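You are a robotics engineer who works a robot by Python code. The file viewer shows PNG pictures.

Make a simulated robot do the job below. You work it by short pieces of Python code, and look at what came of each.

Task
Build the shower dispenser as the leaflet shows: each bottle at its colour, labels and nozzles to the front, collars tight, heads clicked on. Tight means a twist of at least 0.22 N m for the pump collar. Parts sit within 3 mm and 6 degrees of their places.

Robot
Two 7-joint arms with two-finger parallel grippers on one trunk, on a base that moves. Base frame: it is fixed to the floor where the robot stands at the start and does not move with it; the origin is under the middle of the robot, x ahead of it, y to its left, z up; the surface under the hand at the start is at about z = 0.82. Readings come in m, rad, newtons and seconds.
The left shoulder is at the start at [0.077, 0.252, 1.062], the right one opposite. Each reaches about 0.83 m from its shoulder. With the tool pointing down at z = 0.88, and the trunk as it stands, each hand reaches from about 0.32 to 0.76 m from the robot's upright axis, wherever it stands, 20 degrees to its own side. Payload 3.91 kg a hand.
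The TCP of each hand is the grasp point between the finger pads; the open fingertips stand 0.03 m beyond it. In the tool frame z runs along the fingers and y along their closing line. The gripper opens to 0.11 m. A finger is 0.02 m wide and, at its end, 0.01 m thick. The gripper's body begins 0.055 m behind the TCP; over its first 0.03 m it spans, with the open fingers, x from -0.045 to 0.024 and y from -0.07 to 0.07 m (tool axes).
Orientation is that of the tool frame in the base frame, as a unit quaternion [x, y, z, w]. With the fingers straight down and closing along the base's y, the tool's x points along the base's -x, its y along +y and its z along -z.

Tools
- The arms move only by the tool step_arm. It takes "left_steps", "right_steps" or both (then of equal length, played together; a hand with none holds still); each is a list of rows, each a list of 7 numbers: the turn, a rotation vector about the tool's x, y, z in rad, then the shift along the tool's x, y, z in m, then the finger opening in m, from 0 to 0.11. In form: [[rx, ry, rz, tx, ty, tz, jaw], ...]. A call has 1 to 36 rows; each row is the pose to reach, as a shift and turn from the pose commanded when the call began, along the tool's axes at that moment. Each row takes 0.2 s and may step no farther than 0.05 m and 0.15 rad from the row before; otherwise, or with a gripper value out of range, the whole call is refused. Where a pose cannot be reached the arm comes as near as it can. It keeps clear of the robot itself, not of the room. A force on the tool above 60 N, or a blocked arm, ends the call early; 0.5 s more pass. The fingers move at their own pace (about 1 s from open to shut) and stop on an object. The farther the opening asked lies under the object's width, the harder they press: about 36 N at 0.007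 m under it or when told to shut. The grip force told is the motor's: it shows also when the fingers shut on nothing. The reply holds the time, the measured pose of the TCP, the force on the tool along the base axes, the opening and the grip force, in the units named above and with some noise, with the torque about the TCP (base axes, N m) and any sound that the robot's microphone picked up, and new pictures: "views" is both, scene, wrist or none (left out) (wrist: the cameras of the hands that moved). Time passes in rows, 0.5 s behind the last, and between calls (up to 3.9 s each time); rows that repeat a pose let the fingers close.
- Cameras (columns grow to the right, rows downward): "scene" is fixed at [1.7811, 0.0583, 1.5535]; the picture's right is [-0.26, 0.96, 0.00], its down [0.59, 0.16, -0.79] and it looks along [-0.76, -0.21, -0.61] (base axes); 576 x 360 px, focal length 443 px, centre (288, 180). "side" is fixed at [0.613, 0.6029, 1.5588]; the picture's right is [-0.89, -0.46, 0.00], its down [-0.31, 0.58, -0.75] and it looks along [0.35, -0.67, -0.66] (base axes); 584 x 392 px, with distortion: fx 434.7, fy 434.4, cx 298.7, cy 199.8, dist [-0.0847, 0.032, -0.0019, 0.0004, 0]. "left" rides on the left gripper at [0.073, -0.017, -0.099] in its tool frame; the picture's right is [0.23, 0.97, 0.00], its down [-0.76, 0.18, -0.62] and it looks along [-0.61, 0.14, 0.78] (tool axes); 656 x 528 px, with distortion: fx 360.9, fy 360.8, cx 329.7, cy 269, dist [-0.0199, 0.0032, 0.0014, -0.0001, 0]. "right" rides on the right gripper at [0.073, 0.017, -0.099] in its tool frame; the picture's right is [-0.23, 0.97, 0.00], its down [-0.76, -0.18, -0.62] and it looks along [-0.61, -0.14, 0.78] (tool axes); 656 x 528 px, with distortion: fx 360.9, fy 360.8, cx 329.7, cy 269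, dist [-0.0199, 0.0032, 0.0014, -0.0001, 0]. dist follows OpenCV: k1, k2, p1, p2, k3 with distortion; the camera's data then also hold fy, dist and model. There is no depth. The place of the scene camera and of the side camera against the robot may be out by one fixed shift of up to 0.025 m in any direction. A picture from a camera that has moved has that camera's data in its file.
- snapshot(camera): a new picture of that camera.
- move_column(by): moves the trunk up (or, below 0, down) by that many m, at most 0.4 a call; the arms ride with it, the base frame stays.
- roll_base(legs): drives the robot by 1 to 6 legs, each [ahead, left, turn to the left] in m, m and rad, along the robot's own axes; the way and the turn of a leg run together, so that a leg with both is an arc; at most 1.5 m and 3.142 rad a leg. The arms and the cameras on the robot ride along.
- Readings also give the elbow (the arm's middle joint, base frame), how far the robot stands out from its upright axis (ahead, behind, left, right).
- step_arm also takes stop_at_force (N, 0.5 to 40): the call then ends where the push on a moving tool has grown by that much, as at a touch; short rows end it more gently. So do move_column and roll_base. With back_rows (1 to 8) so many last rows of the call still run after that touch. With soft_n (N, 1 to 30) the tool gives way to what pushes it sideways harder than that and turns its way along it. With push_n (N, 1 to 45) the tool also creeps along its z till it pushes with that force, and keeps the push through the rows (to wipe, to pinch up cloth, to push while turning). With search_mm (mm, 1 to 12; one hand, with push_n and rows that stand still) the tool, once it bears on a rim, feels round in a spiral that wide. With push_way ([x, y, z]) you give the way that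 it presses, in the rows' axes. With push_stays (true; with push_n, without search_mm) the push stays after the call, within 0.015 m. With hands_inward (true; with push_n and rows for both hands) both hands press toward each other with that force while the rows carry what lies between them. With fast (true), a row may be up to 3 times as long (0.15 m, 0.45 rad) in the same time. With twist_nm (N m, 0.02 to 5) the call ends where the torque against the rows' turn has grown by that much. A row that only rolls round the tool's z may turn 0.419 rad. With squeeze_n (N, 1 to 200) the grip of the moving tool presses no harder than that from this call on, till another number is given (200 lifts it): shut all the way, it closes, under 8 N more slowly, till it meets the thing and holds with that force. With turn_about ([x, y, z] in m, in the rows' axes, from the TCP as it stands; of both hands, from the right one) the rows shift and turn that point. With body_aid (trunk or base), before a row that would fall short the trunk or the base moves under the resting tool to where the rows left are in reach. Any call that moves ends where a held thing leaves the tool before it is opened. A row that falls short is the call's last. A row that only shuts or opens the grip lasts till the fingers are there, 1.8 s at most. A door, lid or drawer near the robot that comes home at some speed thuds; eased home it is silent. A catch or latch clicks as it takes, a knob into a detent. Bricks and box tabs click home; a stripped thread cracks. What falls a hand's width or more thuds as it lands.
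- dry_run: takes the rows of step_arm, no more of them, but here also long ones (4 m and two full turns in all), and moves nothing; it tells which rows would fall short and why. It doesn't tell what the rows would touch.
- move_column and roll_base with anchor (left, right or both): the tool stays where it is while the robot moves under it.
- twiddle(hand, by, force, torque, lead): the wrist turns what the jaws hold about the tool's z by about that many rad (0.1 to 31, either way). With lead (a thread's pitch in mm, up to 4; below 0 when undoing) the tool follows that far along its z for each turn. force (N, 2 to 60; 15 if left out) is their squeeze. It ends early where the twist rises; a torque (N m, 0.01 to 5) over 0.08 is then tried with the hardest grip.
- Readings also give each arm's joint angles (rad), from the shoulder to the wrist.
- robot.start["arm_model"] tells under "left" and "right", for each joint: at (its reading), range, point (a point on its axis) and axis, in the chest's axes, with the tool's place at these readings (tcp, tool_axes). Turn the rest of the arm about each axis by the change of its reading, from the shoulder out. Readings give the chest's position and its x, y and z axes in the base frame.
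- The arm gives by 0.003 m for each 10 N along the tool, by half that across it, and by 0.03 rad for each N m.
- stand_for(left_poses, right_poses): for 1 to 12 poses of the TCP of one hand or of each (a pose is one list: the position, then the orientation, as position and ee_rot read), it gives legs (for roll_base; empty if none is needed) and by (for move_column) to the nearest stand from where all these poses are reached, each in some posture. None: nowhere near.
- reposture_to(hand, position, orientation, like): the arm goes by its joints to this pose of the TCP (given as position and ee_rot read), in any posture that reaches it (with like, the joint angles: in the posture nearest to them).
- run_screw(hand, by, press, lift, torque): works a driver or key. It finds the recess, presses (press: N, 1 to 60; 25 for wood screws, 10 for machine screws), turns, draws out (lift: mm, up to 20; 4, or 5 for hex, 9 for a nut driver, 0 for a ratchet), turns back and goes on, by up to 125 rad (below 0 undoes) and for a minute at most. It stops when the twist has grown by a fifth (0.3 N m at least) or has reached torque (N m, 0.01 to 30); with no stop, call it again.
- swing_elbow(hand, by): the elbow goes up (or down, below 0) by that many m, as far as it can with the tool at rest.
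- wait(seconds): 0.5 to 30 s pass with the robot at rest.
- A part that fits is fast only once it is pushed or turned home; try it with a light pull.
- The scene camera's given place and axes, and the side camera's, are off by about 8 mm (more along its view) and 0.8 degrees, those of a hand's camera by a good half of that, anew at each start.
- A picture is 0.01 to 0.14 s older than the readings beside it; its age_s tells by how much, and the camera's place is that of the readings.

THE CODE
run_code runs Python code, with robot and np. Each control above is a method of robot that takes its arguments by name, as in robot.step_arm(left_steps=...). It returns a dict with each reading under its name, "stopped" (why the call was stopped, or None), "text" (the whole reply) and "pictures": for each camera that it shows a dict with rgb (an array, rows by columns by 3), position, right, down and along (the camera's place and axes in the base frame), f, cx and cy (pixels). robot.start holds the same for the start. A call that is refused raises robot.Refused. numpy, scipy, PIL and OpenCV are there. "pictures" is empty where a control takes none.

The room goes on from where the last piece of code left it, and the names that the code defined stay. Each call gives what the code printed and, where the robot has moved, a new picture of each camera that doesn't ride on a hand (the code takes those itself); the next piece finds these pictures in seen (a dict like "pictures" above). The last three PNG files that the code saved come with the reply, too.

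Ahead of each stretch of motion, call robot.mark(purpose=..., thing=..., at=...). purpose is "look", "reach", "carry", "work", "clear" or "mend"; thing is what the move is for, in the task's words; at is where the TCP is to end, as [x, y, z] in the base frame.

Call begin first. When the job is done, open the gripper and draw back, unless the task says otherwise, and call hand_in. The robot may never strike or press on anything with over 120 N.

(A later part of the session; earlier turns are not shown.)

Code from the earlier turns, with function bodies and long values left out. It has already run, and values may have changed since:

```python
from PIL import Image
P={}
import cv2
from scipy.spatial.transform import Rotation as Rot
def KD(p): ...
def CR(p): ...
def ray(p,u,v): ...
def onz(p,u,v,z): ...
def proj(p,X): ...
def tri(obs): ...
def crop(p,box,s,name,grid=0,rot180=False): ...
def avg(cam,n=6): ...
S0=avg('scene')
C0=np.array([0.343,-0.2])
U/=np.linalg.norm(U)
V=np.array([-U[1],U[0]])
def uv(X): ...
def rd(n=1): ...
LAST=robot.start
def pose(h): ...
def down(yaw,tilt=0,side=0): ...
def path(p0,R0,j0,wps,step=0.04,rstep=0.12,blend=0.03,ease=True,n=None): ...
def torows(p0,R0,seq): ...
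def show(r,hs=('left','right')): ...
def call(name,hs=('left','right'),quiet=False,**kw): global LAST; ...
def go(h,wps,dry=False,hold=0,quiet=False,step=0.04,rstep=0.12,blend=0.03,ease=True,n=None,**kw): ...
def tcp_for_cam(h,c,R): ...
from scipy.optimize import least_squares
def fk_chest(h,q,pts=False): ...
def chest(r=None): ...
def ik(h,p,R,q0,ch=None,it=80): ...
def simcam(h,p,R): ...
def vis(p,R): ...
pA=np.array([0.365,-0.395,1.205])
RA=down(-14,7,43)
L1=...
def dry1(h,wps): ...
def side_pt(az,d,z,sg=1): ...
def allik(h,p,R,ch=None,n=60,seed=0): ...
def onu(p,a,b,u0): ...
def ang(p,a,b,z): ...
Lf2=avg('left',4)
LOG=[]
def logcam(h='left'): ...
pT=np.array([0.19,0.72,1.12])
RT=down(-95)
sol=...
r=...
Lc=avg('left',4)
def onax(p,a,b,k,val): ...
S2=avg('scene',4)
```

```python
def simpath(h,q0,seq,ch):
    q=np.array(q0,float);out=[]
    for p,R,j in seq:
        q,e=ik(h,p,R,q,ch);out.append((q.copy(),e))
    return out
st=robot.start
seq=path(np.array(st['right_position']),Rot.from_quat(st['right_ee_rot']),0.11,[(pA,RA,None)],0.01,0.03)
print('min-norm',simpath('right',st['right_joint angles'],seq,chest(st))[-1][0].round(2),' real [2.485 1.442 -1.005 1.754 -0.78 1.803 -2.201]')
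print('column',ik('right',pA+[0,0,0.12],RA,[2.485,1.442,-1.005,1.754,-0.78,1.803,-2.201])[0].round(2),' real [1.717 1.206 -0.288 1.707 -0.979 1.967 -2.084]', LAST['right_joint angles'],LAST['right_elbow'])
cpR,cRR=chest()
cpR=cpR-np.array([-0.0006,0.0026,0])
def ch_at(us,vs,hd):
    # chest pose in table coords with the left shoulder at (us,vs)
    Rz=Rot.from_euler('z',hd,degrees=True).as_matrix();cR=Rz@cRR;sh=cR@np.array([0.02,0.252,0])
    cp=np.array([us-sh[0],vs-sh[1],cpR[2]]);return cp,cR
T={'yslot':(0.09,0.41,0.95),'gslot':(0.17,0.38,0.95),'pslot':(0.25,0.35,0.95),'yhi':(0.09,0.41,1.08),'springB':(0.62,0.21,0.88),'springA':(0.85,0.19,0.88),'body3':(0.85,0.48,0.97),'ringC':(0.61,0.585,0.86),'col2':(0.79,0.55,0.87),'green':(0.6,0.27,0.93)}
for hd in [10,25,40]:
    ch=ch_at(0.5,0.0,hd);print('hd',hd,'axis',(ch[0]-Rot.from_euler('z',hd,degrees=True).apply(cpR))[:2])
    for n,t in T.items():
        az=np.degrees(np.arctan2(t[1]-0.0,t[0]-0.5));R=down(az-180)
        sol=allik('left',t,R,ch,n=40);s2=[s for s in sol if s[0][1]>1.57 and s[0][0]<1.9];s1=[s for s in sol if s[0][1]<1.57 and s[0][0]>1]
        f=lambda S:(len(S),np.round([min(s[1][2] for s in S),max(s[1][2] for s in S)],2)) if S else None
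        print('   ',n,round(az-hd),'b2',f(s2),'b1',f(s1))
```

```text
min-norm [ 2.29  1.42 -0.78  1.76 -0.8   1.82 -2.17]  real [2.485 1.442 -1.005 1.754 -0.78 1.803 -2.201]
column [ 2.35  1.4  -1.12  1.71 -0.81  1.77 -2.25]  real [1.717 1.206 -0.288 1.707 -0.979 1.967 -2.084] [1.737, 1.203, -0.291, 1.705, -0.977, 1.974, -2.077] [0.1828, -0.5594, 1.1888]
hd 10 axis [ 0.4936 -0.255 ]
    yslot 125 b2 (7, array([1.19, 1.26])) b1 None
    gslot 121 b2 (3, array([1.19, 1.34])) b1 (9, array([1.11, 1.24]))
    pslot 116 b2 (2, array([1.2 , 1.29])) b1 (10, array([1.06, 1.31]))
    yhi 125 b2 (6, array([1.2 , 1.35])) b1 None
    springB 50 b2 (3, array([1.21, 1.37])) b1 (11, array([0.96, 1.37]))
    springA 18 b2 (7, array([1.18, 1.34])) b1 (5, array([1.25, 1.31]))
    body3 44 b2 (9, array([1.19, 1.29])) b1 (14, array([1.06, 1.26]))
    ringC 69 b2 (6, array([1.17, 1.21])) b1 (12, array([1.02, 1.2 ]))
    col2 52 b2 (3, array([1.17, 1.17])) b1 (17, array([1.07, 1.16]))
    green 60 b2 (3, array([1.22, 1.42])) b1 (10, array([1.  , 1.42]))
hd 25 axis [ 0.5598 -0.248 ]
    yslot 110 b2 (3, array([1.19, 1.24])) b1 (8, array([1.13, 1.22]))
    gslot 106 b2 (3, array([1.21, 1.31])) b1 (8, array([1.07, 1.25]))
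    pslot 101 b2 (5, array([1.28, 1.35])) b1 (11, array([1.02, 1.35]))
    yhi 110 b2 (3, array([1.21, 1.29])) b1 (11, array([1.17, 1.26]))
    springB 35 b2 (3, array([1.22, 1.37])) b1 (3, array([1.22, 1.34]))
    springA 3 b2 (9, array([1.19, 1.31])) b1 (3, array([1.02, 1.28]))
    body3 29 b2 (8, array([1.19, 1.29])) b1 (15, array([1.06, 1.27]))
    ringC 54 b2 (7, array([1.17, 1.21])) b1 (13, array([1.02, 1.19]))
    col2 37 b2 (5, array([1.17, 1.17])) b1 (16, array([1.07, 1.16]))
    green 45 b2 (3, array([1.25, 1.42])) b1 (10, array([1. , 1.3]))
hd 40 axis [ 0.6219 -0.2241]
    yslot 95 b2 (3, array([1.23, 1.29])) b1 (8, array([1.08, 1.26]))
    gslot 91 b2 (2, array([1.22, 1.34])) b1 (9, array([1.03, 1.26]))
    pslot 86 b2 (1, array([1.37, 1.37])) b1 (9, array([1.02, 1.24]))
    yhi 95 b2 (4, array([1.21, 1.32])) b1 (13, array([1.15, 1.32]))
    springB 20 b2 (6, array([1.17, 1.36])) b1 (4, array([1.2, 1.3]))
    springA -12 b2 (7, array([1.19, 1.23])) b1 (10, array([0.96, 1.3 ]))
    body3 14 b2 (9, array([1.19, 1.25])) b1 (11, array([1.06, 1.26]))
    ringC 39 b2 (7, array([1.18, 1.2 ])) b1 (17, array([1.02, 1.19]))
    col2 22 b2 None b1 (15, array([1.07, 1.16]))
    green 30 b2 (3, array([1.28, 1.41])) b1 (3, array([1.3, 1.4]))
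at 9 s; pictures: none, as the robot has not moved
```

```python
def rel(hd,t,yaw,us=0.5,vs=0.0,tilt=0):
    Rz=Rot.from_euler('z',-hd,degrees=True);sh=cpR+cRR@np.array([0.02,0.252,0])
    d=Rz.apply([t[0]-us,t[1]-vs,0]);return (np.array([sh[0]+d[0],sh[1]+d[1],t[2]]),down(yaw-hd,tilt),None)
def dryq(wps):
    p0,R0=pose('left');seq=path(p0,R0,0.11,wps,0.09,0.3,0.03,False)
    return len(seq),robot.dry_run(left_steps=torows(p0,R0,seq))['text'][:260]
for hd in [10,20,30]:
    print('hd',hd)
    R_=lambda t,y:rel(hd,t,y)
    hi=lambda t:(t[0],t[1],1.08)
    for a,ya,b,yb in [('green',-182,'gslot',-21),('springA',-150,'yslot',-50),('ringC',-100,'pslot',-50),('body3',-125,'gslot',-50)]:
        w=[R_(hi(T[a]),ya),R_(T[a],ya),R_(hi(T[a]),ya),R_((0.45,0.42,1.08),(ya+yb)/2),R_(hi(T[b]),yb),R_(T[b],yb),R_(hi(T[b]),yb),R_((0.6,0.4,1.08),-110)]
        print('  ',a,b,dryq(w))
```

```text
hd 10
   green gslot (27, 'left hand would fall short: row 16, 17, 18, 19, 20, 21, 22, 23, 24 (row 16: joint 2, 6 at its end (1 is at the shoulder); short by 0.01 m and 0.052 rad; another posture of the arm reaches the last pose; with body_aid the robot looks for a place from which the ')
   springA yslot (27, 'every row is in reach')
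   ringC pslot (18, 'left hand would fall short: row 10, 11, 12, 13, 14, 15, 16 (row 10: joint 2, 6 at its end (1 is at the shoulder); short by 0.017 m and 0.035 rad; another posture of the arm reaches the last pose; with body_aid the robot looks for a place from which the rows ar')
   body3 gslot (22, 'every row is in reach')
hd 20
   green gslot (27, 'left hand would fall short: row 19, 20, 21, 22 (row 19: joint 2, 6 at its end (1 is at the shoulder); short by 0.027 m and 0.14 rad; another posture of the arm reaches the last pose; with body_aid the robot looks for a place from which the rows are in reach)')
   springA yslot (28, 'every row is in reach')
   ringC pslot (19, 'left hand would fall short: row 12, 13, 14, 15, 16 (row 12: joint 2, 6 at its end (1 is at the shoulder); short by 0.036 m and 0.087 rad; another posture of the arm reaches the last pose; with body_aid the robot looks for a place from which the rows are in rea')
   body3 gslot (23, 'every row is in reach')
hd 30
   green gslot (28, 'every row is in reach')
   springA yslot (29, 'every row is in reach')
   ringC pslot (20, 'every row is in reach')
   body3 gslot (23, 'every row is in reach')
at 9 s; pictures: scene, side
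```

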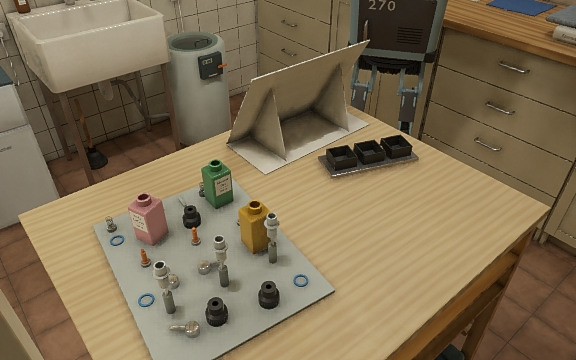

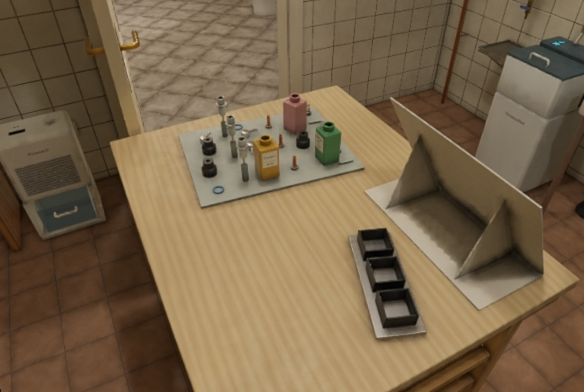

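```python
T.update({'ybot':(0.62,0.445,0.93),'pbot':(0.785,0.275,0.93),'headA':(0.845,0.55,0.865),'ringB':(0.875,0.425,0.86),'col1':(0.69,0.58,0.87),'pistA':(0.835,0.34,0.88)})
for hd,vs in [(215,0.805),(228,0.83)]:
    print('hd',hd)
    R_=lambda t,y:rel(hd,t,y,0.5,vs)
    hi=lambda t:(t[0],t[1],1.05)
    for a,ya,b,yb in [('ybot',90,'yslot',159),('green',0,'gslot',159),('pbot',110,'pslot',-21),('ringC',150,'pslot',150),('headA',170,'yslot',130),('ringB',150,'gslot',130),('body3',150,'gslot',130),('col1',150,'gslot',130)]:
        w=[R_((0.7,0.4,1.1),130),R_(hi(T[a]),ya),R_(T[a],ya),R_(hi(T[a]),ya),R_((0.45,0.42,1.05),(ya+yb)/2),R_(hi(T[b]),yb),R_(T[b],yb),R_(hi(T[b]),yb),R_((0.6,0.45,1.05),120)]
        print('  ',a,b,dryq(w))
```

```text
hd 215
   ybot yslot (20, 'every row is in reach')
   green gslot (28, 'every row is in reach')
   pbot pslot (24, 'every row is in reach')
   ringC pslot (19, 'left hand would fall short: row 4, 5, 7, 8 (row 4: joint 2, 4 at its end (1 is at the shoulder); short by 0.03 m and 0.017 rad; another posture of the arm reaches the last pose; with body_aid the robot looks for a place from which the rows are in reach)')
   headA yslot (24, 'left hand would fall short: row 3, 4, 5, 6, 7, 8, 9 (row 3: joint 2, 6 at its end (1 is at the shoulder); short by 0.042 m and 0.14 rad; another posture of the arm reaches the last pose; with body_aid the robot looks for a place from which the rows are in reac')
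   ringB gslot (23, 'every row is in reach')
   body3 gslot (20, 'every row is in reach')
   col1 gslot (21, 'left hand would fall short: row 3, 4, 5, 6, 7, 8 (row 3: joint 2, 6 at its end (1 is at the shoulder); short by 0.036 m and 0.07 rad; another posture of the arm reaches the last pose; with body_aid the robot looks for a place from which the rows are in reach)')
hd 228
   ybot yslot (20, 'every row is in reach')
   green gslot (28, 'every row is in reach')
   pbot pslot (24, 'every row is in reach')
   ringC pslot (19, 'every row is in reach')
   headA yslot (24, 'every row is in reach')
   ringB gslot (22, 'every row is in reach')
   body3 gslot (20, 'every row is in reach')
   col1 gslot (21, 'every row is in reach')
at 9 s; pictures: scene, side
```

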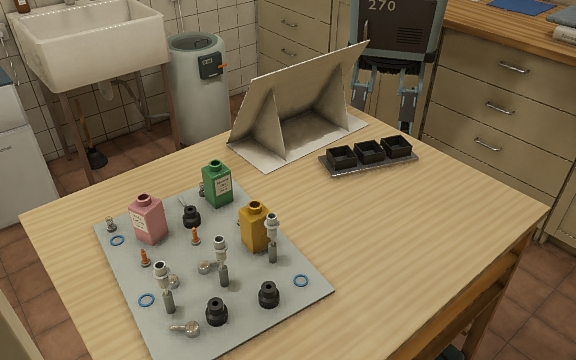

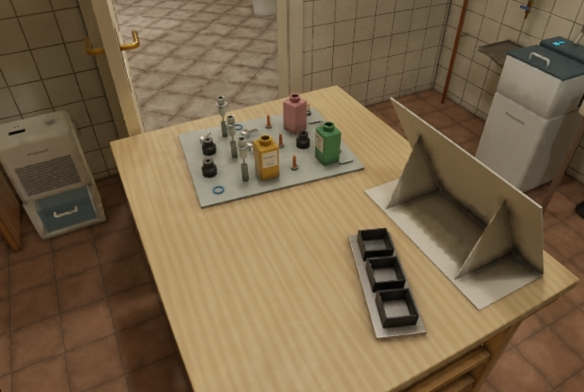

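```python
def onv(p,a,b,v0):
    o,d=ray(p,a,b);t=(v0-uv(o)[1])/(d[:2]@V);X=o+t*d;return np.r_[uv(X),X[2]]
print('bench',[onv(L1,*a,1.68).round(2) for a in [(612,0),(622,5),(545,190),(508,268),(635,240),(655,215)]])
print('counter',[onu(S2,*a,-0.85).round(2) for a in [(443,20),(575,52),(520,5),(560,35)]])
def legto(a,b):
    th=np.radians(b[2]-a[2]);d=Rot.from_euler('z',-a[2],degrees=True).apply([b[0]-a[0],b[1]-a[1],0])[:2]
    Vm=np.eye(2) if abs(th)<1e-6 else np.array([[np.sin(th),-(1-np.cos(th))],[1-np.cos(th),np.sin(th)]])/th
    w=np.linalg.solve(Vm,d);return [float(w[0]),float(w[1]),float(th)]
def legpath(a,leg,n=12):
    out=[]
    for s in np.linspace(0,1,n)[1:]:
        th=leg[2]*s;Vm=np.eye(2) if abs(th)<1e-6 else np.array([[np.sin(th),-(1-np.cos(th))],[1-np.cos(th),np.sin(th)]])/th
        d=Rot.from_euler('z',a[2],degrees=True).apply(np.r_[Vm@np.array(leg[:2])*s,0]);out.append((a[0]+d[0],a[1]+d[1],a[2]+np.degrees(th)))
    return out
TH=np.degrees(np.arctan2(U[1],U[0]))
def base_uv():
    b=LAST['robot x, y, heading'];return (*uv(b),np.degrees(b[2])-TH)
W=[base_uv(),(-0.35,0.82,12),(-0.03,1.15,-58),(0.37,1.09,-132)]
legs=[legto(W[i],W[i+1]) for i in range(3)];print(np.round(legs,3))
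im=Image.new('RGB',(900,900),'white');from PIL import ImageDraw;d=ImageDraw.Draw(im)
px=lambda u,v:((u+1.2)*300,(2.1-v)*300)
d.rectangle([px(-0.025,0.8),px(1.0,-0.02)],outline='black');d.line([px(-0.85,-1),px(-0.85,2)],fill='black');d.line([px(-0.46,1.66),px(1.3,1.66)],fill='black');d.line([px(0,0.2),px(0.45,0.2)],fill='purple')
for i in range(3):
    for a in legpath(W[i],legs[i],6):
        Rz=Rot.from_euler('z',a[2],degrees=True);f=lambda x,y:px(*(np.array(a[:2])+Rz.apply([x,y,0])[:2]))
        d.polygon([f(-0.28,0.17),f(0.12,0.17),f(0.12,-0.17),f(-0.28,-0.17)],outline='blue');d.line([f(0.05,0.25),f(0.2,0.82)],fill='red');d.line([f(0.05,-0.25),f(0.18,-0.62),f(0.39,-0.38)],fill='green')
im.save('a.png')
```

```text
bench [array([-0.29,  1.68,  0.79]), array([-0.28,  1.68,  0.83]), array([0.44, 1.68, 0.82]), array([0.88, 1.68, 0.8 ]), array([0.54, 1.68, 1.23]), array([0.42, 1.68, 1.24])]
counter [array([-0.85, -0.1 ,  0.88]), array([-0.85,  0.49,  0.91]), array([-0.85,  0.23,  1.02]), array([-0.85,  0.41,  0.95])]
[[ 0.384  0.766 -0.398]
 [ 0.176  0.457 -1.222]
 [ 0.027  0.433 -1.292]]
at 9 s; pictures: a.png
```

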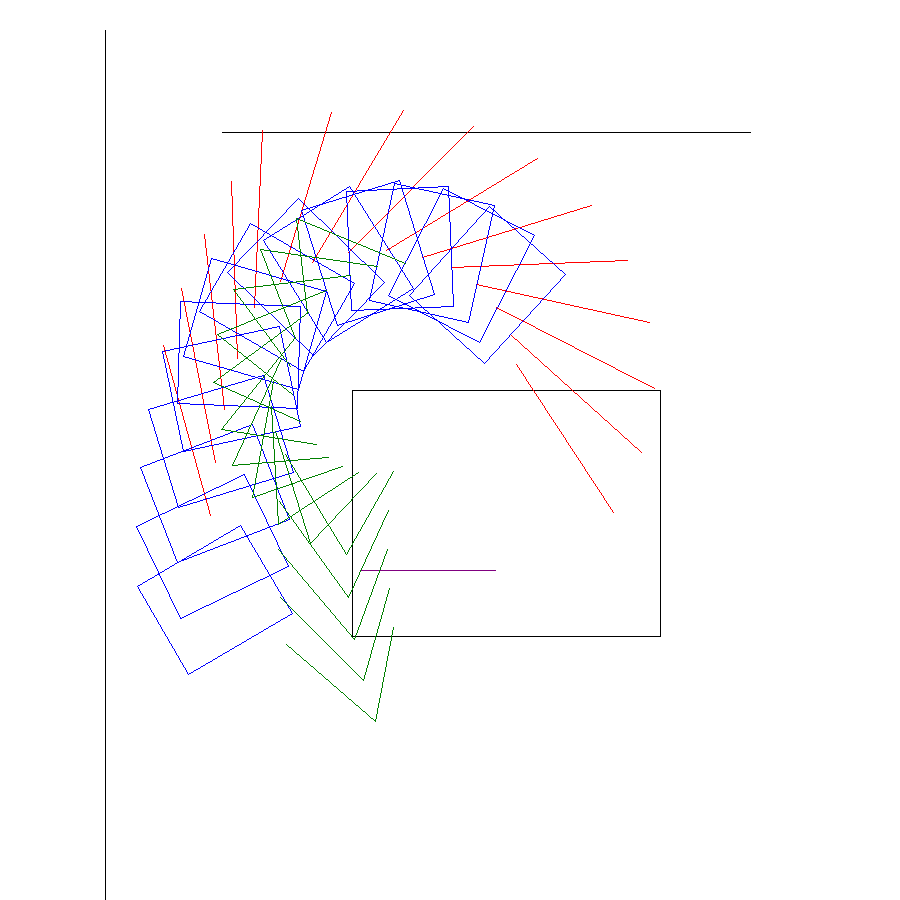

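```python
def w_uv(u,v,z=0): return np.r_[C0+U*u+V*v,z]
W=[base_uv(),(-0.35,0.82,0),(-0.05,1.13,-62),(0.25,1.13,-115)]
legs=[legto(W[i],W[i+1]) for i in range(3)];print(np.round(legs,3))
robot.mark(purpose='reach',thing='yellow bottle (walk to the back of the table)',at=list(w_uv(0.82,0.65,1.12)))
r=call('roll_base',legs=legs)
print(base_uv(),r['chest position'],r['left_elbow'])
logcam();Lc2=avg('left',4);crop(Lc2,(0,0,656,400),2,'l.png',40)
Rc2=avg('right',2);Image.fromarray(Rc2['rgb']).save('r.png')
```

```text
[[ 0.305  0.809 -0.608]
 [ 0.102  0.441 -1.082]
 [ 0.008  0.311 -0.925]]
t 23.7 stopped: None base [1.191, 0.5853, -2.623]
  left [1.3873, -0.1346, 1.1208] ypr [114.9  -0.1   0.1] F [0.2, 1.5, 0.4] T [0.0, -0.02, -0.02] w 0.1104 g 0.1 q [0.447, 2.48, -1.11, 1.524, -0.391, 1.073, 0.489]
  right [0.6803, 0.7462, 1.3231] ypr [-164.2   -6.9   43.2] F [-0.4, -0.2, -0.1] T [-0.02, -0.04, -0.02] w 0.11 g 0.1 q [1.737, 1.203, -0.291, 1.705, -0.977, 1.974, -2.077]
  + cut short leg 2
(np.float64(0.24871873145344514), np.float64(1.1286890991872782), np.float64(-115.51553801467051)) [1.1676, 0.5696, 1.1939] [1.3926, 0.1478, 1.4326]
at 24 s; pictures: scene, side, l.png, r.png
```

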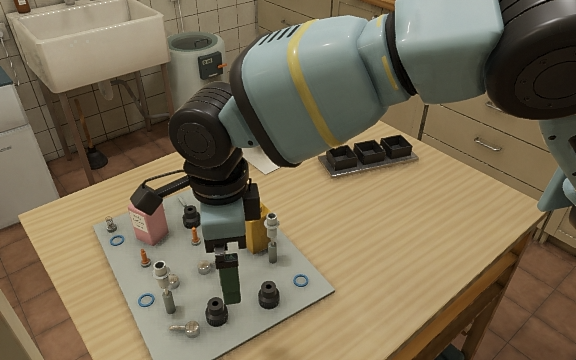

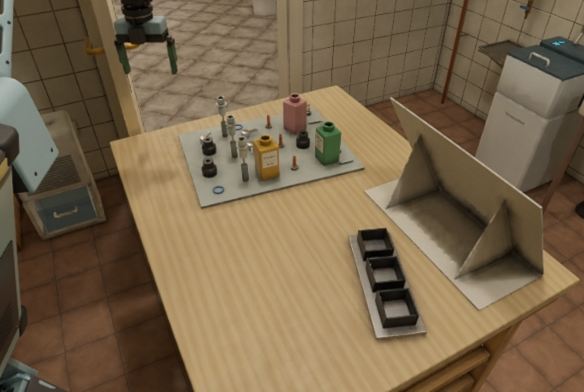

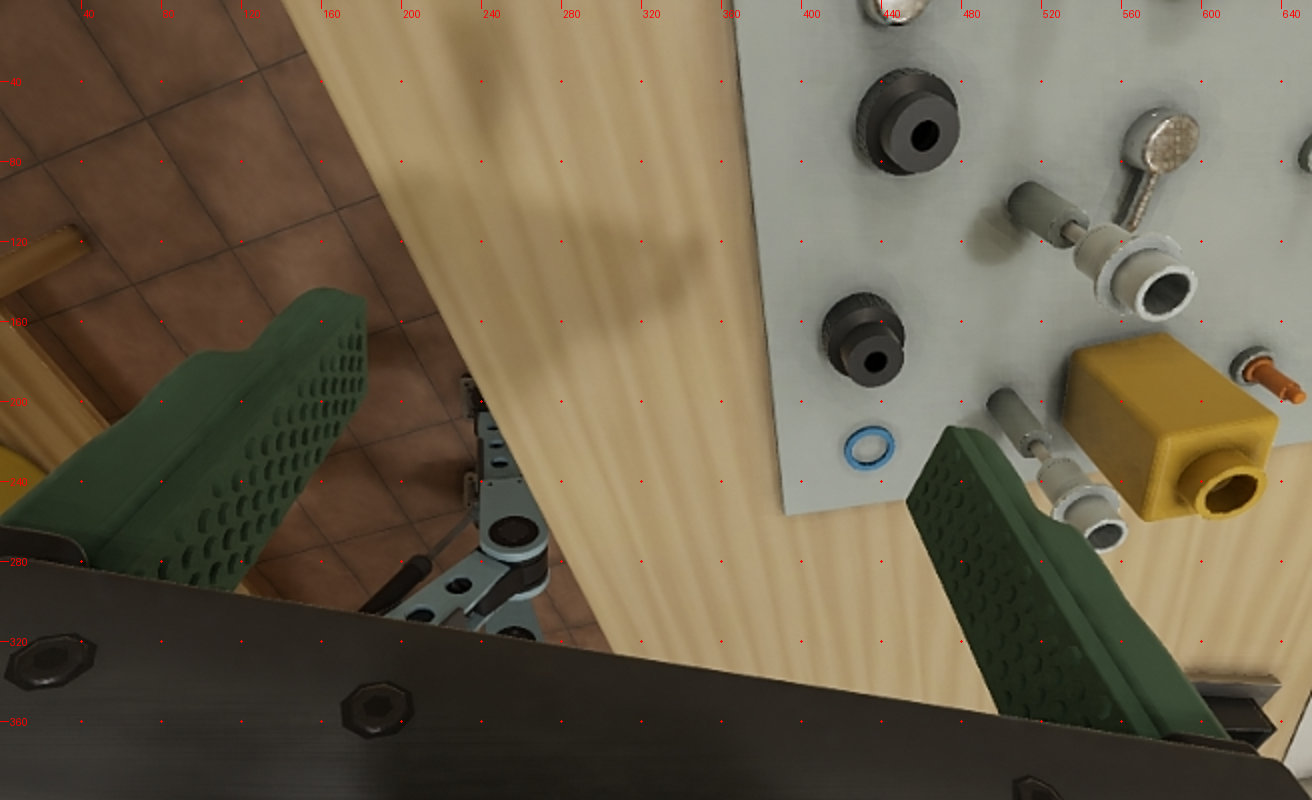

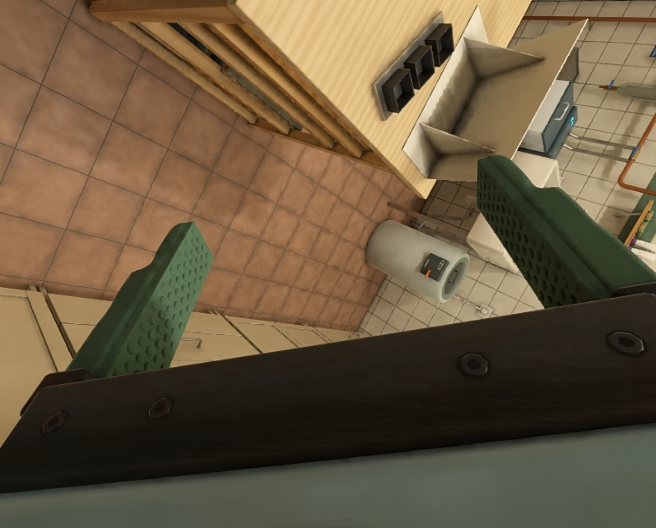

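```python
print(LAST['text'])
print('back edge',[uv(onz(Lc2,*a,0.82)) for a in [(141,0),(235,185),(306,326)]])
print('mat corner',onz(Lc2,392,257,0.826),uv(onz(Lc2,392,257,0.826)))
print('leg',uv(onz(Rc2,91,12,0)),uv(onz(Rc2,103,19,0)),'corner',uv(onz(Rc2,245,18,0.82)))
for n,a,z in [('ringC',(434.5,223.5),0.829),('col1',(437.5,180.5),0.871),('col2',(462.5,66.5),0.871),('body2',(583,145.5),0.958),('body1',(552,267),0.958),('ybot',(615.5,245),0.944)]:
    X=onz(Lc2,*a,z);print(n,X,uv(X))
```

```text
time: 23.7
left_position: [1.3873, -0.1346, 1.1208]
left_ee_rot: [0.843, -0.538, -0.001, 0.0]
left_ft_force: [0.2, 1.5, 0.4]
left_wrist_torque: [0.0, -0.02, -0.02]
left_gripper_width: 0.1104
left_gripper_force: 0.1
left_joint angles: [0.447, 2.48, -1.11, 1.524, -0.391, 1.073, 0.489]
left_elbow: [1.3926, 0.1478, 1.4326]
right_position: [0.6803, 0.7462, 1.3231]
right_ee_rot: [0.916, 0.15, -0.005, 0.372]
right_ft_force: [-0.4, -0.2, -0.1]
right_wrist_torque: [-0.02, -0.04, -0.02]
right_gripper_width: 0.11
right_gripper_force: 0.1
right_joint angles: [1.737, 1.203, -0.291, 1.705, -0.977, 1.974, -2.077]
right_elbow: [0.7593, 0.9798, 1.1903]
trunk travel left (down, up): [-0.445, 0.069]
robot x, y, heading: [1.191, 0.5853, -2.623]
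stands out: [0.396, 0.28, 0.822, 0.63]
chest position: [1.1676, 0.5696, 1.1939]
chest axes: [[-0.8076, -0.4638, -0.3643], [0.4979, -0.8672, 0.0005], [-0.3161, -0.181, 0.9313]]
cut short: leg 2
back edge [array([0.9342, 0.7914]), array([0.7461, 0.7919]), array([0.488 , 0.7939])]
mat corner [ 1.1884 -0.0153  0.826 ] [0.5891 0.6339]
leg [-0.0093  0.7858] [-0.0059  0.7541] corner [-0.0233  0.7794]
ringC [ 1.1849 -0.0876  0.829 ] [0.6275 0.5725]
col1 [ 1.2489 -0.1362  0.871 ] [0.7077 0.5691]
col2 [ 1.3118 -0.2204  0.871 ] [0.8074 0.5358]
body2 [ 1.233  -0.2356  0.958 ] [0.7514 0.4783]
body1 [ 1.1468 -0.1588  0.958 ] [0.6368 0.4922]
ybot [ 1.108  -0.2085  0.944 ] [0.6332 0.4293]
at 24 s; pictures: none, as the robot has not moved
```

```python
robot.mark(purpose='reach',thing='yellow bottle (step up to the table)',at=list(w_uv(0.79,0.40,1.12)))
leg=legto(base_uv(),(0.385,1.027,-132));print(leg)
r=call('roll_base',legs=[leg])
print(base_uv(),r['chest position'],r['left_elbow'])
logcam();M1=avg('left',6);crop(M1,(0,0,656,400),2,'l.png',40)
print(M1['position'])
```

```text
[0.008845029386168065, 0.17039745966838704, -0.2877081370638408]
t 29.1 stopped: stopped in leg 1: the robot was blocked (the scanner: something stands in the base's way); the commanded pose is now the measured one base [1.233, 0.487, -2.798]
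  left [1.298, -0.2549, 1.1202] ypr [104.8  -0.3   0.2] F [-0.4, 0.7, -0.6] T [0.02, -0.02, 0.03] w 0.1104 g 0.0 q [0.447, 2.48, -1.11, 1.524, -0.391, 1.073, 0.489]
  right [0.7564, 0.7357, 1.3221] ypr [-174.1   -6.9   43.4] F [-0.8, 0.2, -0.3] T [0.02, -0.03, 0.0] w 0.11 g 0.0 q [1.737, 1.203, -0.291, 1.705, -0.977, 1.974, -2.077]
  + stops so far 1
  + stopped in leg 1 the robot was blocked (the scanner: something stands in the base's way); the commanded pose is now the measured one
(np.float64(0.3392796961862981), np.float64(1.0718947185968095), np.float64(-125.54229942945992)) [1.2048, 0.4769, 1.1931] [1.3563, 0.0218, 1.4314]
[ 1.3347 -0.3213  1.2191]
at 29 s; pictures: scene, side, l.png
```

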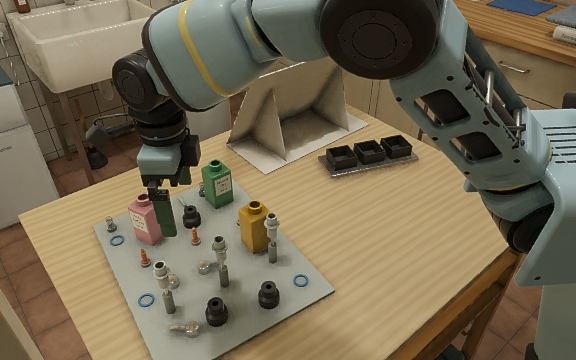

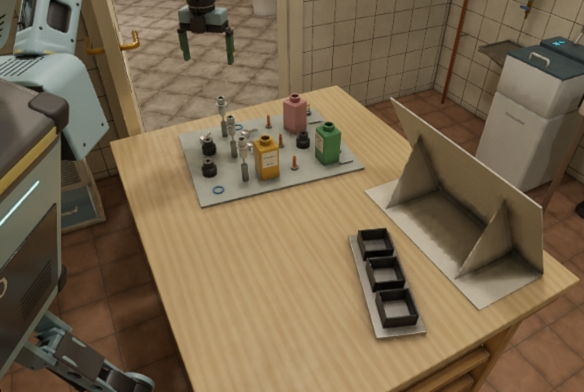

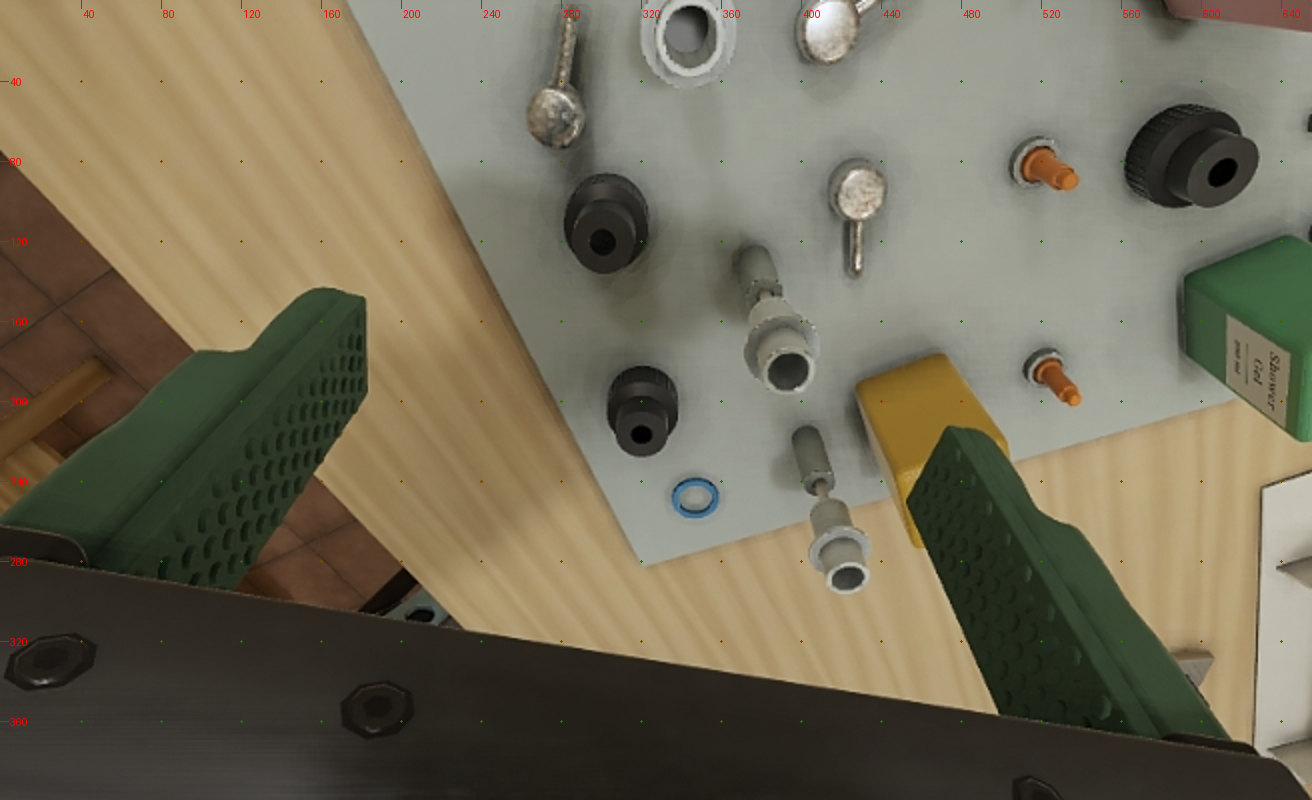

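```python
def relw(hd,t,yaw,ua,va,tilt=0):
    # pose that the arm would need from the stand (ua,va,hd), expressed from the present stand
    b=LAST['robot x, y, heading'];d=Rot.from_euler('z',-hd,degrees=True).apply([t[0]-ua,t[1]-va,0])
    Rb=Rot.from_euler('z',b[2]);p=Rb.apply(d)+[b[0],b[1],t[2]]
    return (p,down(yaw-hd+np.degrees(b[2]),tilt),None)
T={'yslot':(0.10,0.395,0.95),'gslot':(0.182,0.368,0.95),'pslot':(0.265,0.338,0.95),'ybot':(0.633,0.429,0.93),'gbot':(0.615,0.252,0.93),'pbot':(0.8,0.26,0.93),
'ringA':(0.87,0.22,0.855),'ringB':(0.892,0.413,0.857),'ringC':(0.628,0.572,0.857),'body3':(0.866,0.466,0.96),'body1':(0.637,0.492,0.96),'springA':(0.865,0.176,0.87),'springB':(0.635,0.2,0.87),'pistA':(0.85,0.323,0.88),'col1':(0.708,0.569,0.865),'col2':(0.807,0.536,0.865),'col3':(0.71,0.278,0.865),'headA':(0.86,0.535,0.86)}
for hd,ua in [(213,0.435),(222,0.41)]:
    print('hd',hd)
    hi=lambda t:(t[0],t[1],1.04)
    for a,ya,ta,b,yb in [('ybot',90,0,'yslot',159),('gbot',0,0,'gslot',159),('pbot',111,-12,'pslot',-21),('ringC',150,0,'yslot',130),('headA',170,0,'yslot',130),('ringB',150,0,'gslot',130),('ringA',119,-30,'pslot',70),('body3',150,0,'gslot',130),('body1',150,0,'yslot',130),('col1',150,0,'gslot',130),('col2',150,0,'gslot',130),('col3',130,0,'pslot',130),('springA',117,-43,'pslot',70),('springB',100,-20,'yslot',50),('pistA',130,0,'pslot',130)]:
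        R_=lambda t,y,tt=ta:relw(hd,t,y,ua,1.076,tt)
        hA=hi(T[a]) if ta==0 else (T[a][0]-0.01,T[a][1]+0.03,1.0)
        w=[R_(hi(T['gslot']),130,0),R_(hA,ya),R_(T[a],ya),R_(hA,ya),R_((0.45,0.42,1.04),(ya+yb)/2),R_(hi(T[b]),yb),R_(T[b],yb),R_(hi(T[b]),yb)]
        print('  ',a,b,dryq(w))
```

```text
hd 213
   ybot yslot (21, 'every row is in reach')
   gbot gslot (27, 'every row is in reach')
   pbot pslot (24, 'every row is in reach')
   ringC yslot (24, 'every row is in reach')
   headA yslot (28, 'every row is in reach')
   ringB gslot (28, 'every row is in reach')
   ringA pslot (26, 'every row is in reach')
   body3 gslot (25, 'every row is in reach')
   body1 yslot (21, 'every row is in reach')
   col1 gslot (24, 'every row is in reach')
   col2 gslot (26, 'every row is in reach')
   col3 pslot (23, 'every row is in reach')
   springA pslot (26, 'every row is in reach')
   springB yslot (23, 'every row is in reach')
   pistA pslot (26, 'every row is in reach')
hd 222
   ybot yslot (22, 'left hand would fall short: row 20, 21, 22 (row 20: joint 1, 2 at its end (1 is at the shoulder); short by 0.049 m and 0.087 rad; another posture of the arm reaches the last pose; with body_aid the robot looks for a place from which the rows are in reach)')
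   gbot gslot (28, 'every row is in reach')
   pbot pslot (25, 'every row is in reach')
   ringC yslot (25, 'left hand would fall short: row 23, 24, 25 (row 23: joint 2 at its end (1 is at the shoulder); short by 0.051 m and 0.035 rad; another posture of the arm reaches the last pose; with body_aid the robot looks for a place from which the rows are in reach)')
   headA yslot (29, 'left hand would fall short: row 27, 28, 29 (row 27: joint 1, 2 at its end (1 is at the shoulder); short by 0.05 m and 0.052 rad; another posture of the arm reaches the last pose; with body_aid the robot looks for a place from which the rows are in reach)')
   ringB gslot (29, 'every row is in reach')
   ringA pslot (27, 'every row is in reach')
   body3 gslot (26, 'every row is in reach')
   body1 yslot (22, 'left hand would fall short: row 20, 21, 22 (row 20: joint 2 at its end (1 is at the shoulder); short by 0.05 m and 0.017 rad; another posture of the arm reaches the last pose; with body_aid the robot looks for a place from which the rows are in reach)')
   col1 gslot (25, 'every row is in reach')
   col2 gslot (27, 'every row is in reach')
   col3 pslot (24, 'every row is in reach')
   springA pslot (27, 'every row is in reach')
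   springB yslot (24, 'every row is in reach')
   pistA pslot (27, 'every row is in reach')
at 29 s; pictures: scene, side
```

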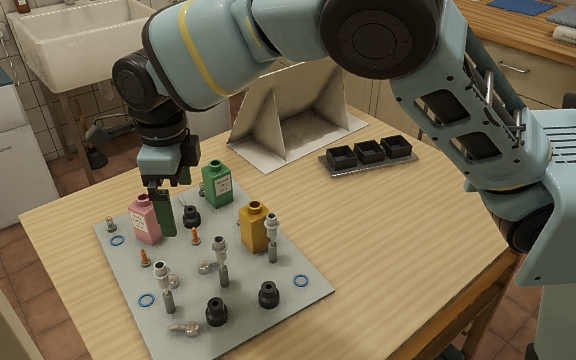

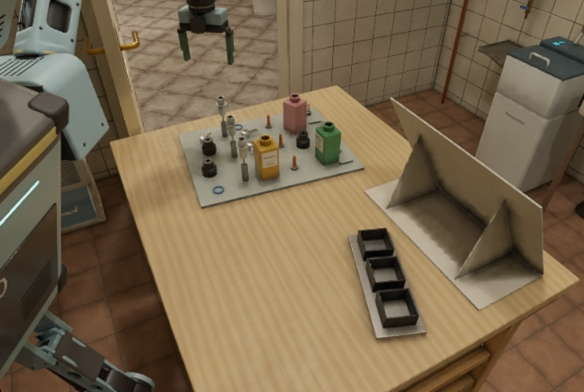

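```python
robot.mark(purpose='reach',thing='yellow bottle (sidestep to the working stand)',at=list(w_uv(0.648,0.36,1.12)))
leg=legto(base_uv(),(0.44,1.077,-149));print(leg)
r=call('roll_base',legs=[leg])
print(base_uv(),r['chest position'],r['left_elbow'])
logcam();M2=avg('left',6);crop(M2,(0,0,656,400),2,'l.png',40)
print(M2['position'])
for h,p,R,c,M,q,ch in LOG:
    pf,Rf=fk_chest(h,q);pf=ch[1]@pf+ch[0]
    print(R.inv().apply(c-p),R.inv().apply(M[2]),R.inv().apply(M[0]),R.inv().apply(c-pf))
```

```text
[-0.07799408637323345, 0.06504484209231251, -0.4094141099028768]
t 31.0 stopped: None base [1.3199, 0.4372, 3.081]
  left [1.0868, -0.2721, 1.1201] ypr [81.6 -0.2  0.3] F [0.6, -0.8, -0.3] T [0.05, 0.03, 0.01] w 0.1104 g 0.1 q [0.447, 2.48, -1.11, 1.524, -0.391, 1.073, 0.489]
  right [0.9787, 0.8505, 1.3242] ypr [162.7  -6.9  43.2] F [0.0, 0.8, -1.0] T [0.03, -0.02, -0.02] w 0.11 g 0.0 q [1.737, 1.203, -0.291, 1.705, -0.977, 1.974, -2.077]
  + stops so far 1
(np.float64(0.4390634456772626), np.float64(1.0805465009290482), np.float64(211.29958832795106)) [1.2883, 0.4389, 1.1936] [1.2487, -0.0386, 1.4348]
[ 1.0959 -0.3473  1.2187]
[ 0.0719 -0.0162 -0.0978] [-0.6083  0.1424  0.7808] [ 0.2247  0.9744 -0.0027] [ 0.0732 -0.0159 -0.0985]
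[ 0.0751 -0.0161 -0.0995] [-0.6096  0.1438  0.7795] [ 0.2283  0.9737 -0.0011] [ 0.0737 -0.0176 -0.0983]
[ 0.0747 -0.0192 -0.0968] [-0.6085  0.1421  0.7807] [ 0.2263  0.9741 -0.0009] [ 0.0747 -0.0187 -0.0969]
[ 0.0731 -0.0182 -0.0993] [-0.6069  0.1404  0.7823] [0.226  0.9742 0.0005] [ 0.0732 -0.0183 -0.0999]
[ 0.0727 -0.0196 -0.099 ] [-0.6068  0.1421  0.782 ] [0.2296 0.9733 0.0013] [ 0.0741 -0.0202 -0.0989]
at 31 s; pictures: scene, side, l.png
```

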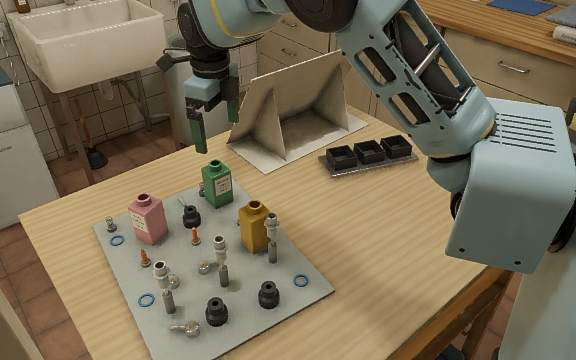

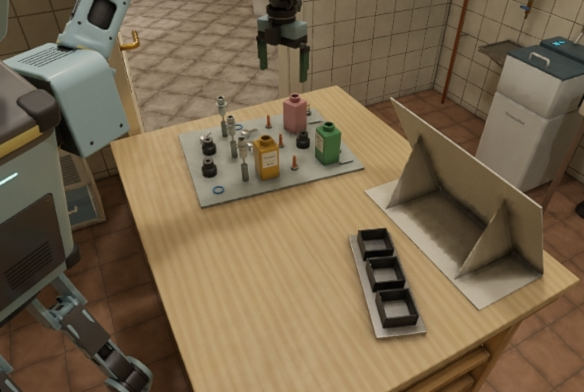

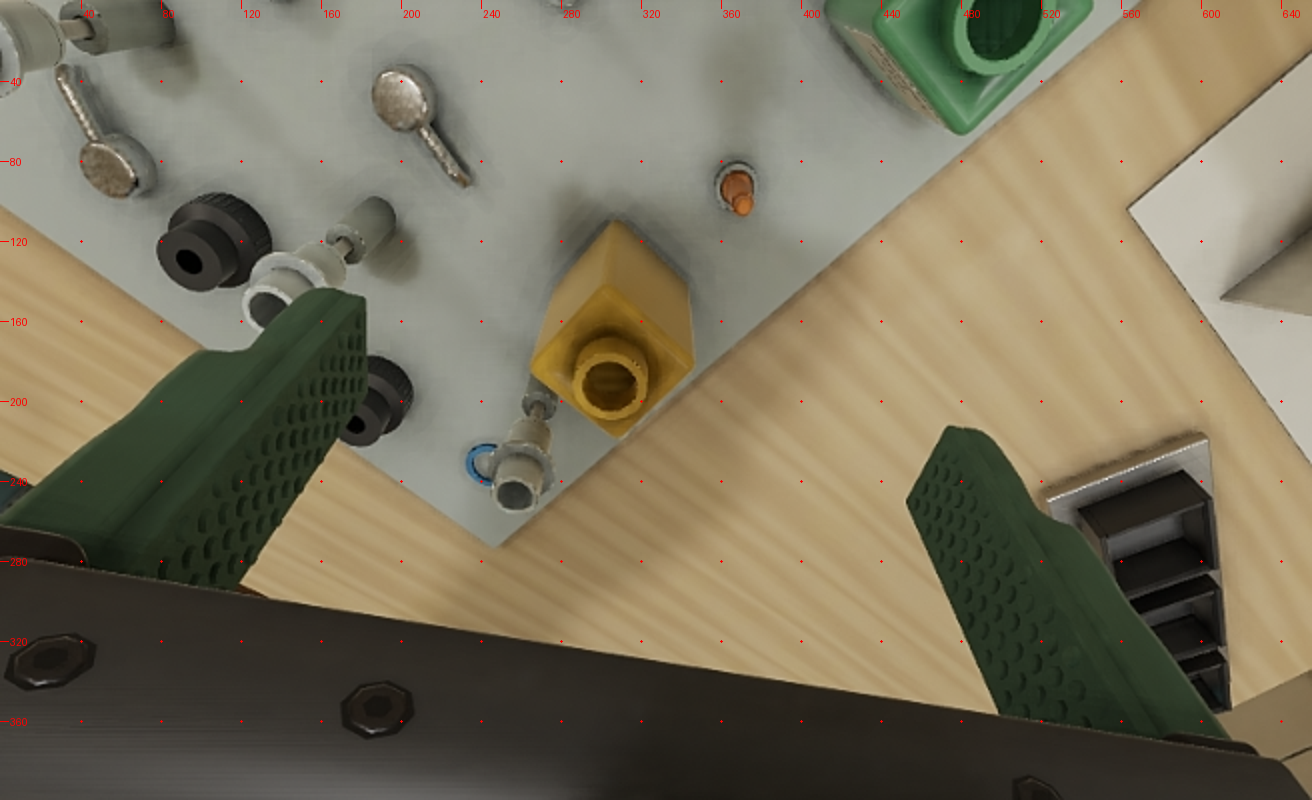

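```python
for h,p,R,c,M,q,ch in LOG: print(p,c,M[:,2])
Ms=np.mean([R.inv().apply(M) for h,p,R,c,M,q,ch in LOG],0);u_,s_,vt=np.linalg.svd(Ms);CM0=u_@vt
CP0=np.mean([R.inv().apply(c-p) for h,p,R,c,M,q,ch in LOG],0);print(CM0,CP0)
CP0=np.array([0.0732,-0.0172,-0.0988])
def toolcam(cp=None,cm=None):
    c=dict(P['left']);c['position']=CP0 if cp is None else cp;c['right'],c['down'],c['along']=CM0 if cm is None else cm;return c
tc=toolcam()
for y in(-0.0552,0.0552):
    for x in(0.01,0.007,0,-0.007,-0.01): print(y,x,proj(tc,[x,y,0.03]))
crop(M2,(90,130,210,310),6,'a.png',10);crop(M2,(440,200,560,380),6,'b.png',10)
```

```text
[0.496  0.2089 1.2211] [0.4247 0.1929 1.3194] [ 0.0002  0.6195 -0.785 ]
[0.1895 0.7194 1.1199] [0.1798 0.7958 1.2193] [ 0.0022  0.6276 -0.7785]
[ 1.3873 -0.1346  1.1208] [ 1.4363 -0.1944  1.2175] [ 0.0016  0.6264 -0.7795]
[ 1.298  -0.2549  1.1202] [ 1.3347 -0.3213  1.2191] [ 0.002   0.6272 -0.7789]
[ 1.0868 -0.2721  1.1201] [ 1.0959 -0.3473  1.2187] [ 0.0022  0.627  -0.779 ]
[[ 0.2269  0.9739 -0.0006]
 [-0.7608  0.1769 -0.6244]
 [-0.608   0.1422  0.7811]] [ 0.0735 -0.0179 -0.0985]
-0.0552 0.01 [191.5196 164.1931]
-0.0552 0.007 [191.5378 171.6208]
-0.0552 0 [191.5863 188.2187]
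-0.0552 -0.007 [191.6416 203.8591]
-0.0552 -0.01 [191.6671 210.2885]
0.0552 0.01 [464.7851 222.0404]
0.0552 0.007 [461.5688 228.0213]
0.0552 0 [454.3457 241.4445]
0.0552 -0.007 [447.4934 254.1675]
0.0552 -0.01 [444.6634 259.4187]
at 31 s; pictures: a.png, b.png
```

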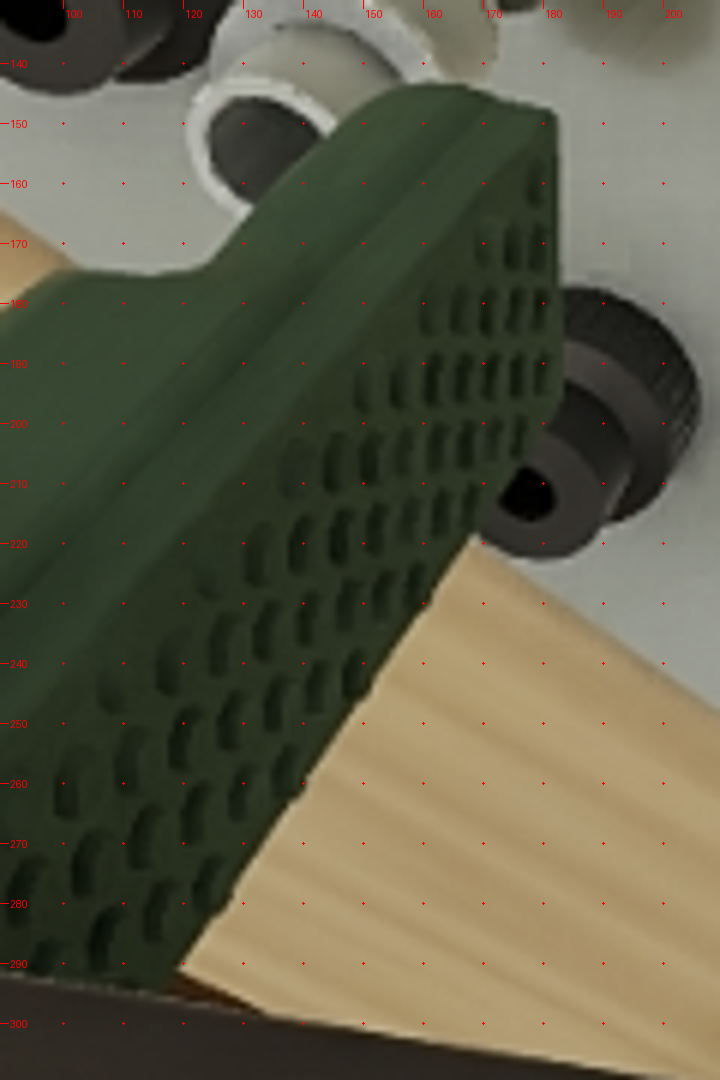

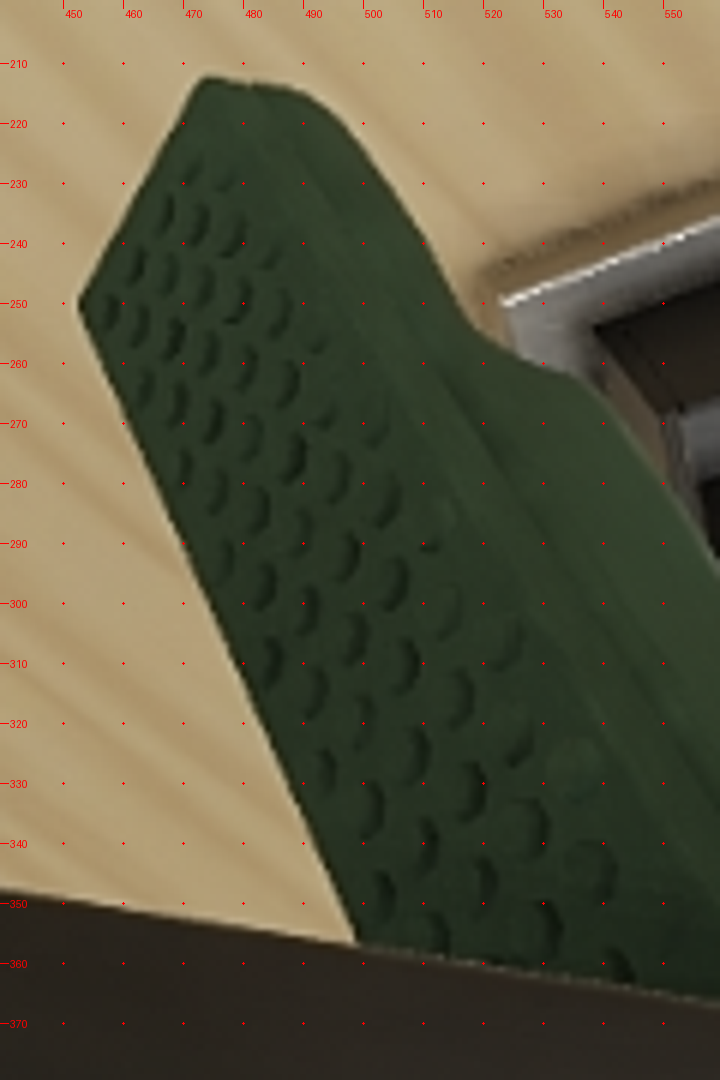

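```python
tips=np.array([(182.3,148),(183.2,197.5),(473.2,211.8),(452.3,250)])
def f(x):
    c=toolcam(CP0+x[:3],CM0@Rot.from_rotvec([x[4],0,x[5]]).as_matrix())
    X=[[x[3],-0.0552,0.03],[-x[3],-0.0552,0.03],[x[3],0.0552,0.03],[-x[3],0.0552,0.03]]
    return np.r_[(proj(c,X)-tips).ravel(),x[4:]/0.007*0.3]
s=least_squares(f,[0,0,0,0.01,0,0]);print(s.x,s.fun)
for i in range(2):
    r=call('wait',quiet=True,seconds=0.5);p=logcam();print(r['left_position'],r['left_ee_rot'],p['position'],p['along'],r['chest position'],r['robot x, y, heading'],r['left_joint angles'])
```

```text
[-0.008   0.0009  0.0051  0.0096  0.0044  0.0019] [ 0.042   0.3508 -0.0564 -0.3619  0.1692 -0.3525 -0.1693  0.3582  0.1888  0.0823]
[1.0863, -0.2721, 1.12] [-0.653, 0.757, 0.003, 0.0] [ 1.0946 -0.3457  1.2183] [-0.0534  0.6241 -0.7795] [1.2881, 0.4388, 1.1935] [1.3201, 0.4371, 3.081] [0.447, 2.48, -1.11, 1.524, -0.391, 1.073, 0.489]
[1.0859, -0.2718, 1.1191] [-0.653, 0.757, 0.003, 0.0] [ 1.0945 -0.3457  1.2182] [-0.0532  0.6241 -0.7795] [1.288, 0.4388, 1.1935] [1.3201, 0.4371, 3.081] [0.447, 2.48, -1.11, 1.524, -0.391, 1.073, 0.489]
at 32 s; pictures: scene, side
```

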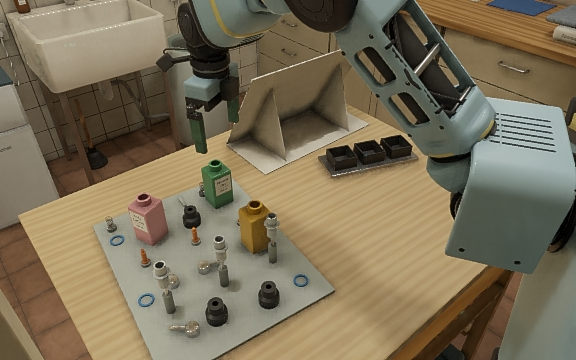

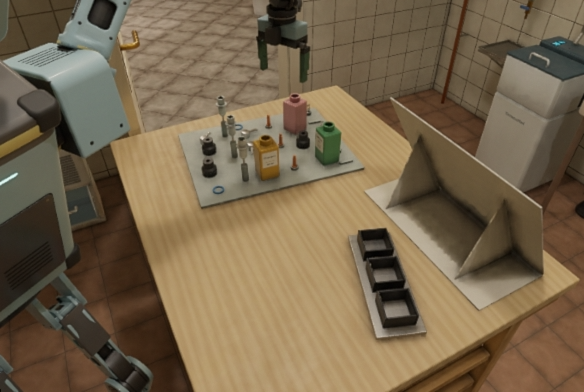

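```python
M3=avg('left',6);print(M3['position'],M3['along'],M2['along'],M3['right'],M2['right'])
g=lambda p:cv2.cvtColor(p['rgb'],cv2.COLOR_RGB2GRAY).astype('f')
def shift(a,b,u,v,s=24):
    A=g(a)[v-s:v+s,u-s:u+s];B=g(b)[v-s:v+s,u-s:u+s];w=np.eye(2,3,dtype='f')
    cv2.findTransformECC(A,B,w,cv2.MOTION_TRANSLATION,(3,50,1e-5),None,1);return w[:,2]
for u,v,z in [(305,190,0.94),(202,50,0.845),(565,105,0.82),(100,120,0.87)]:
    print(shift(M2,M3,u,v),proj(M3,onz(M2,u,v,z))-[u,v])
print(LAST['time'])
```

```text
[ 1.0945 -0.3457  1.2182] [-0.0532  0.6241 -0.7795] [-0.0546  0.6246 -0.779 ] [-0.9966 -0.0823  0.0022] [-0.9965 -0.0843  0.0022]
[-0.6375  0.0705] [-1.2646 -1.255 ]
[-0.6154  0.0888] [-1.7246 -1.4262]
[-0.3315 -0.1079] [ 0.061  -1.8129]
[-0.5128  0.1319] [-1.8344 -0.9008]
32.0
at 32 s; pictures: none, as the robot has not moved
```

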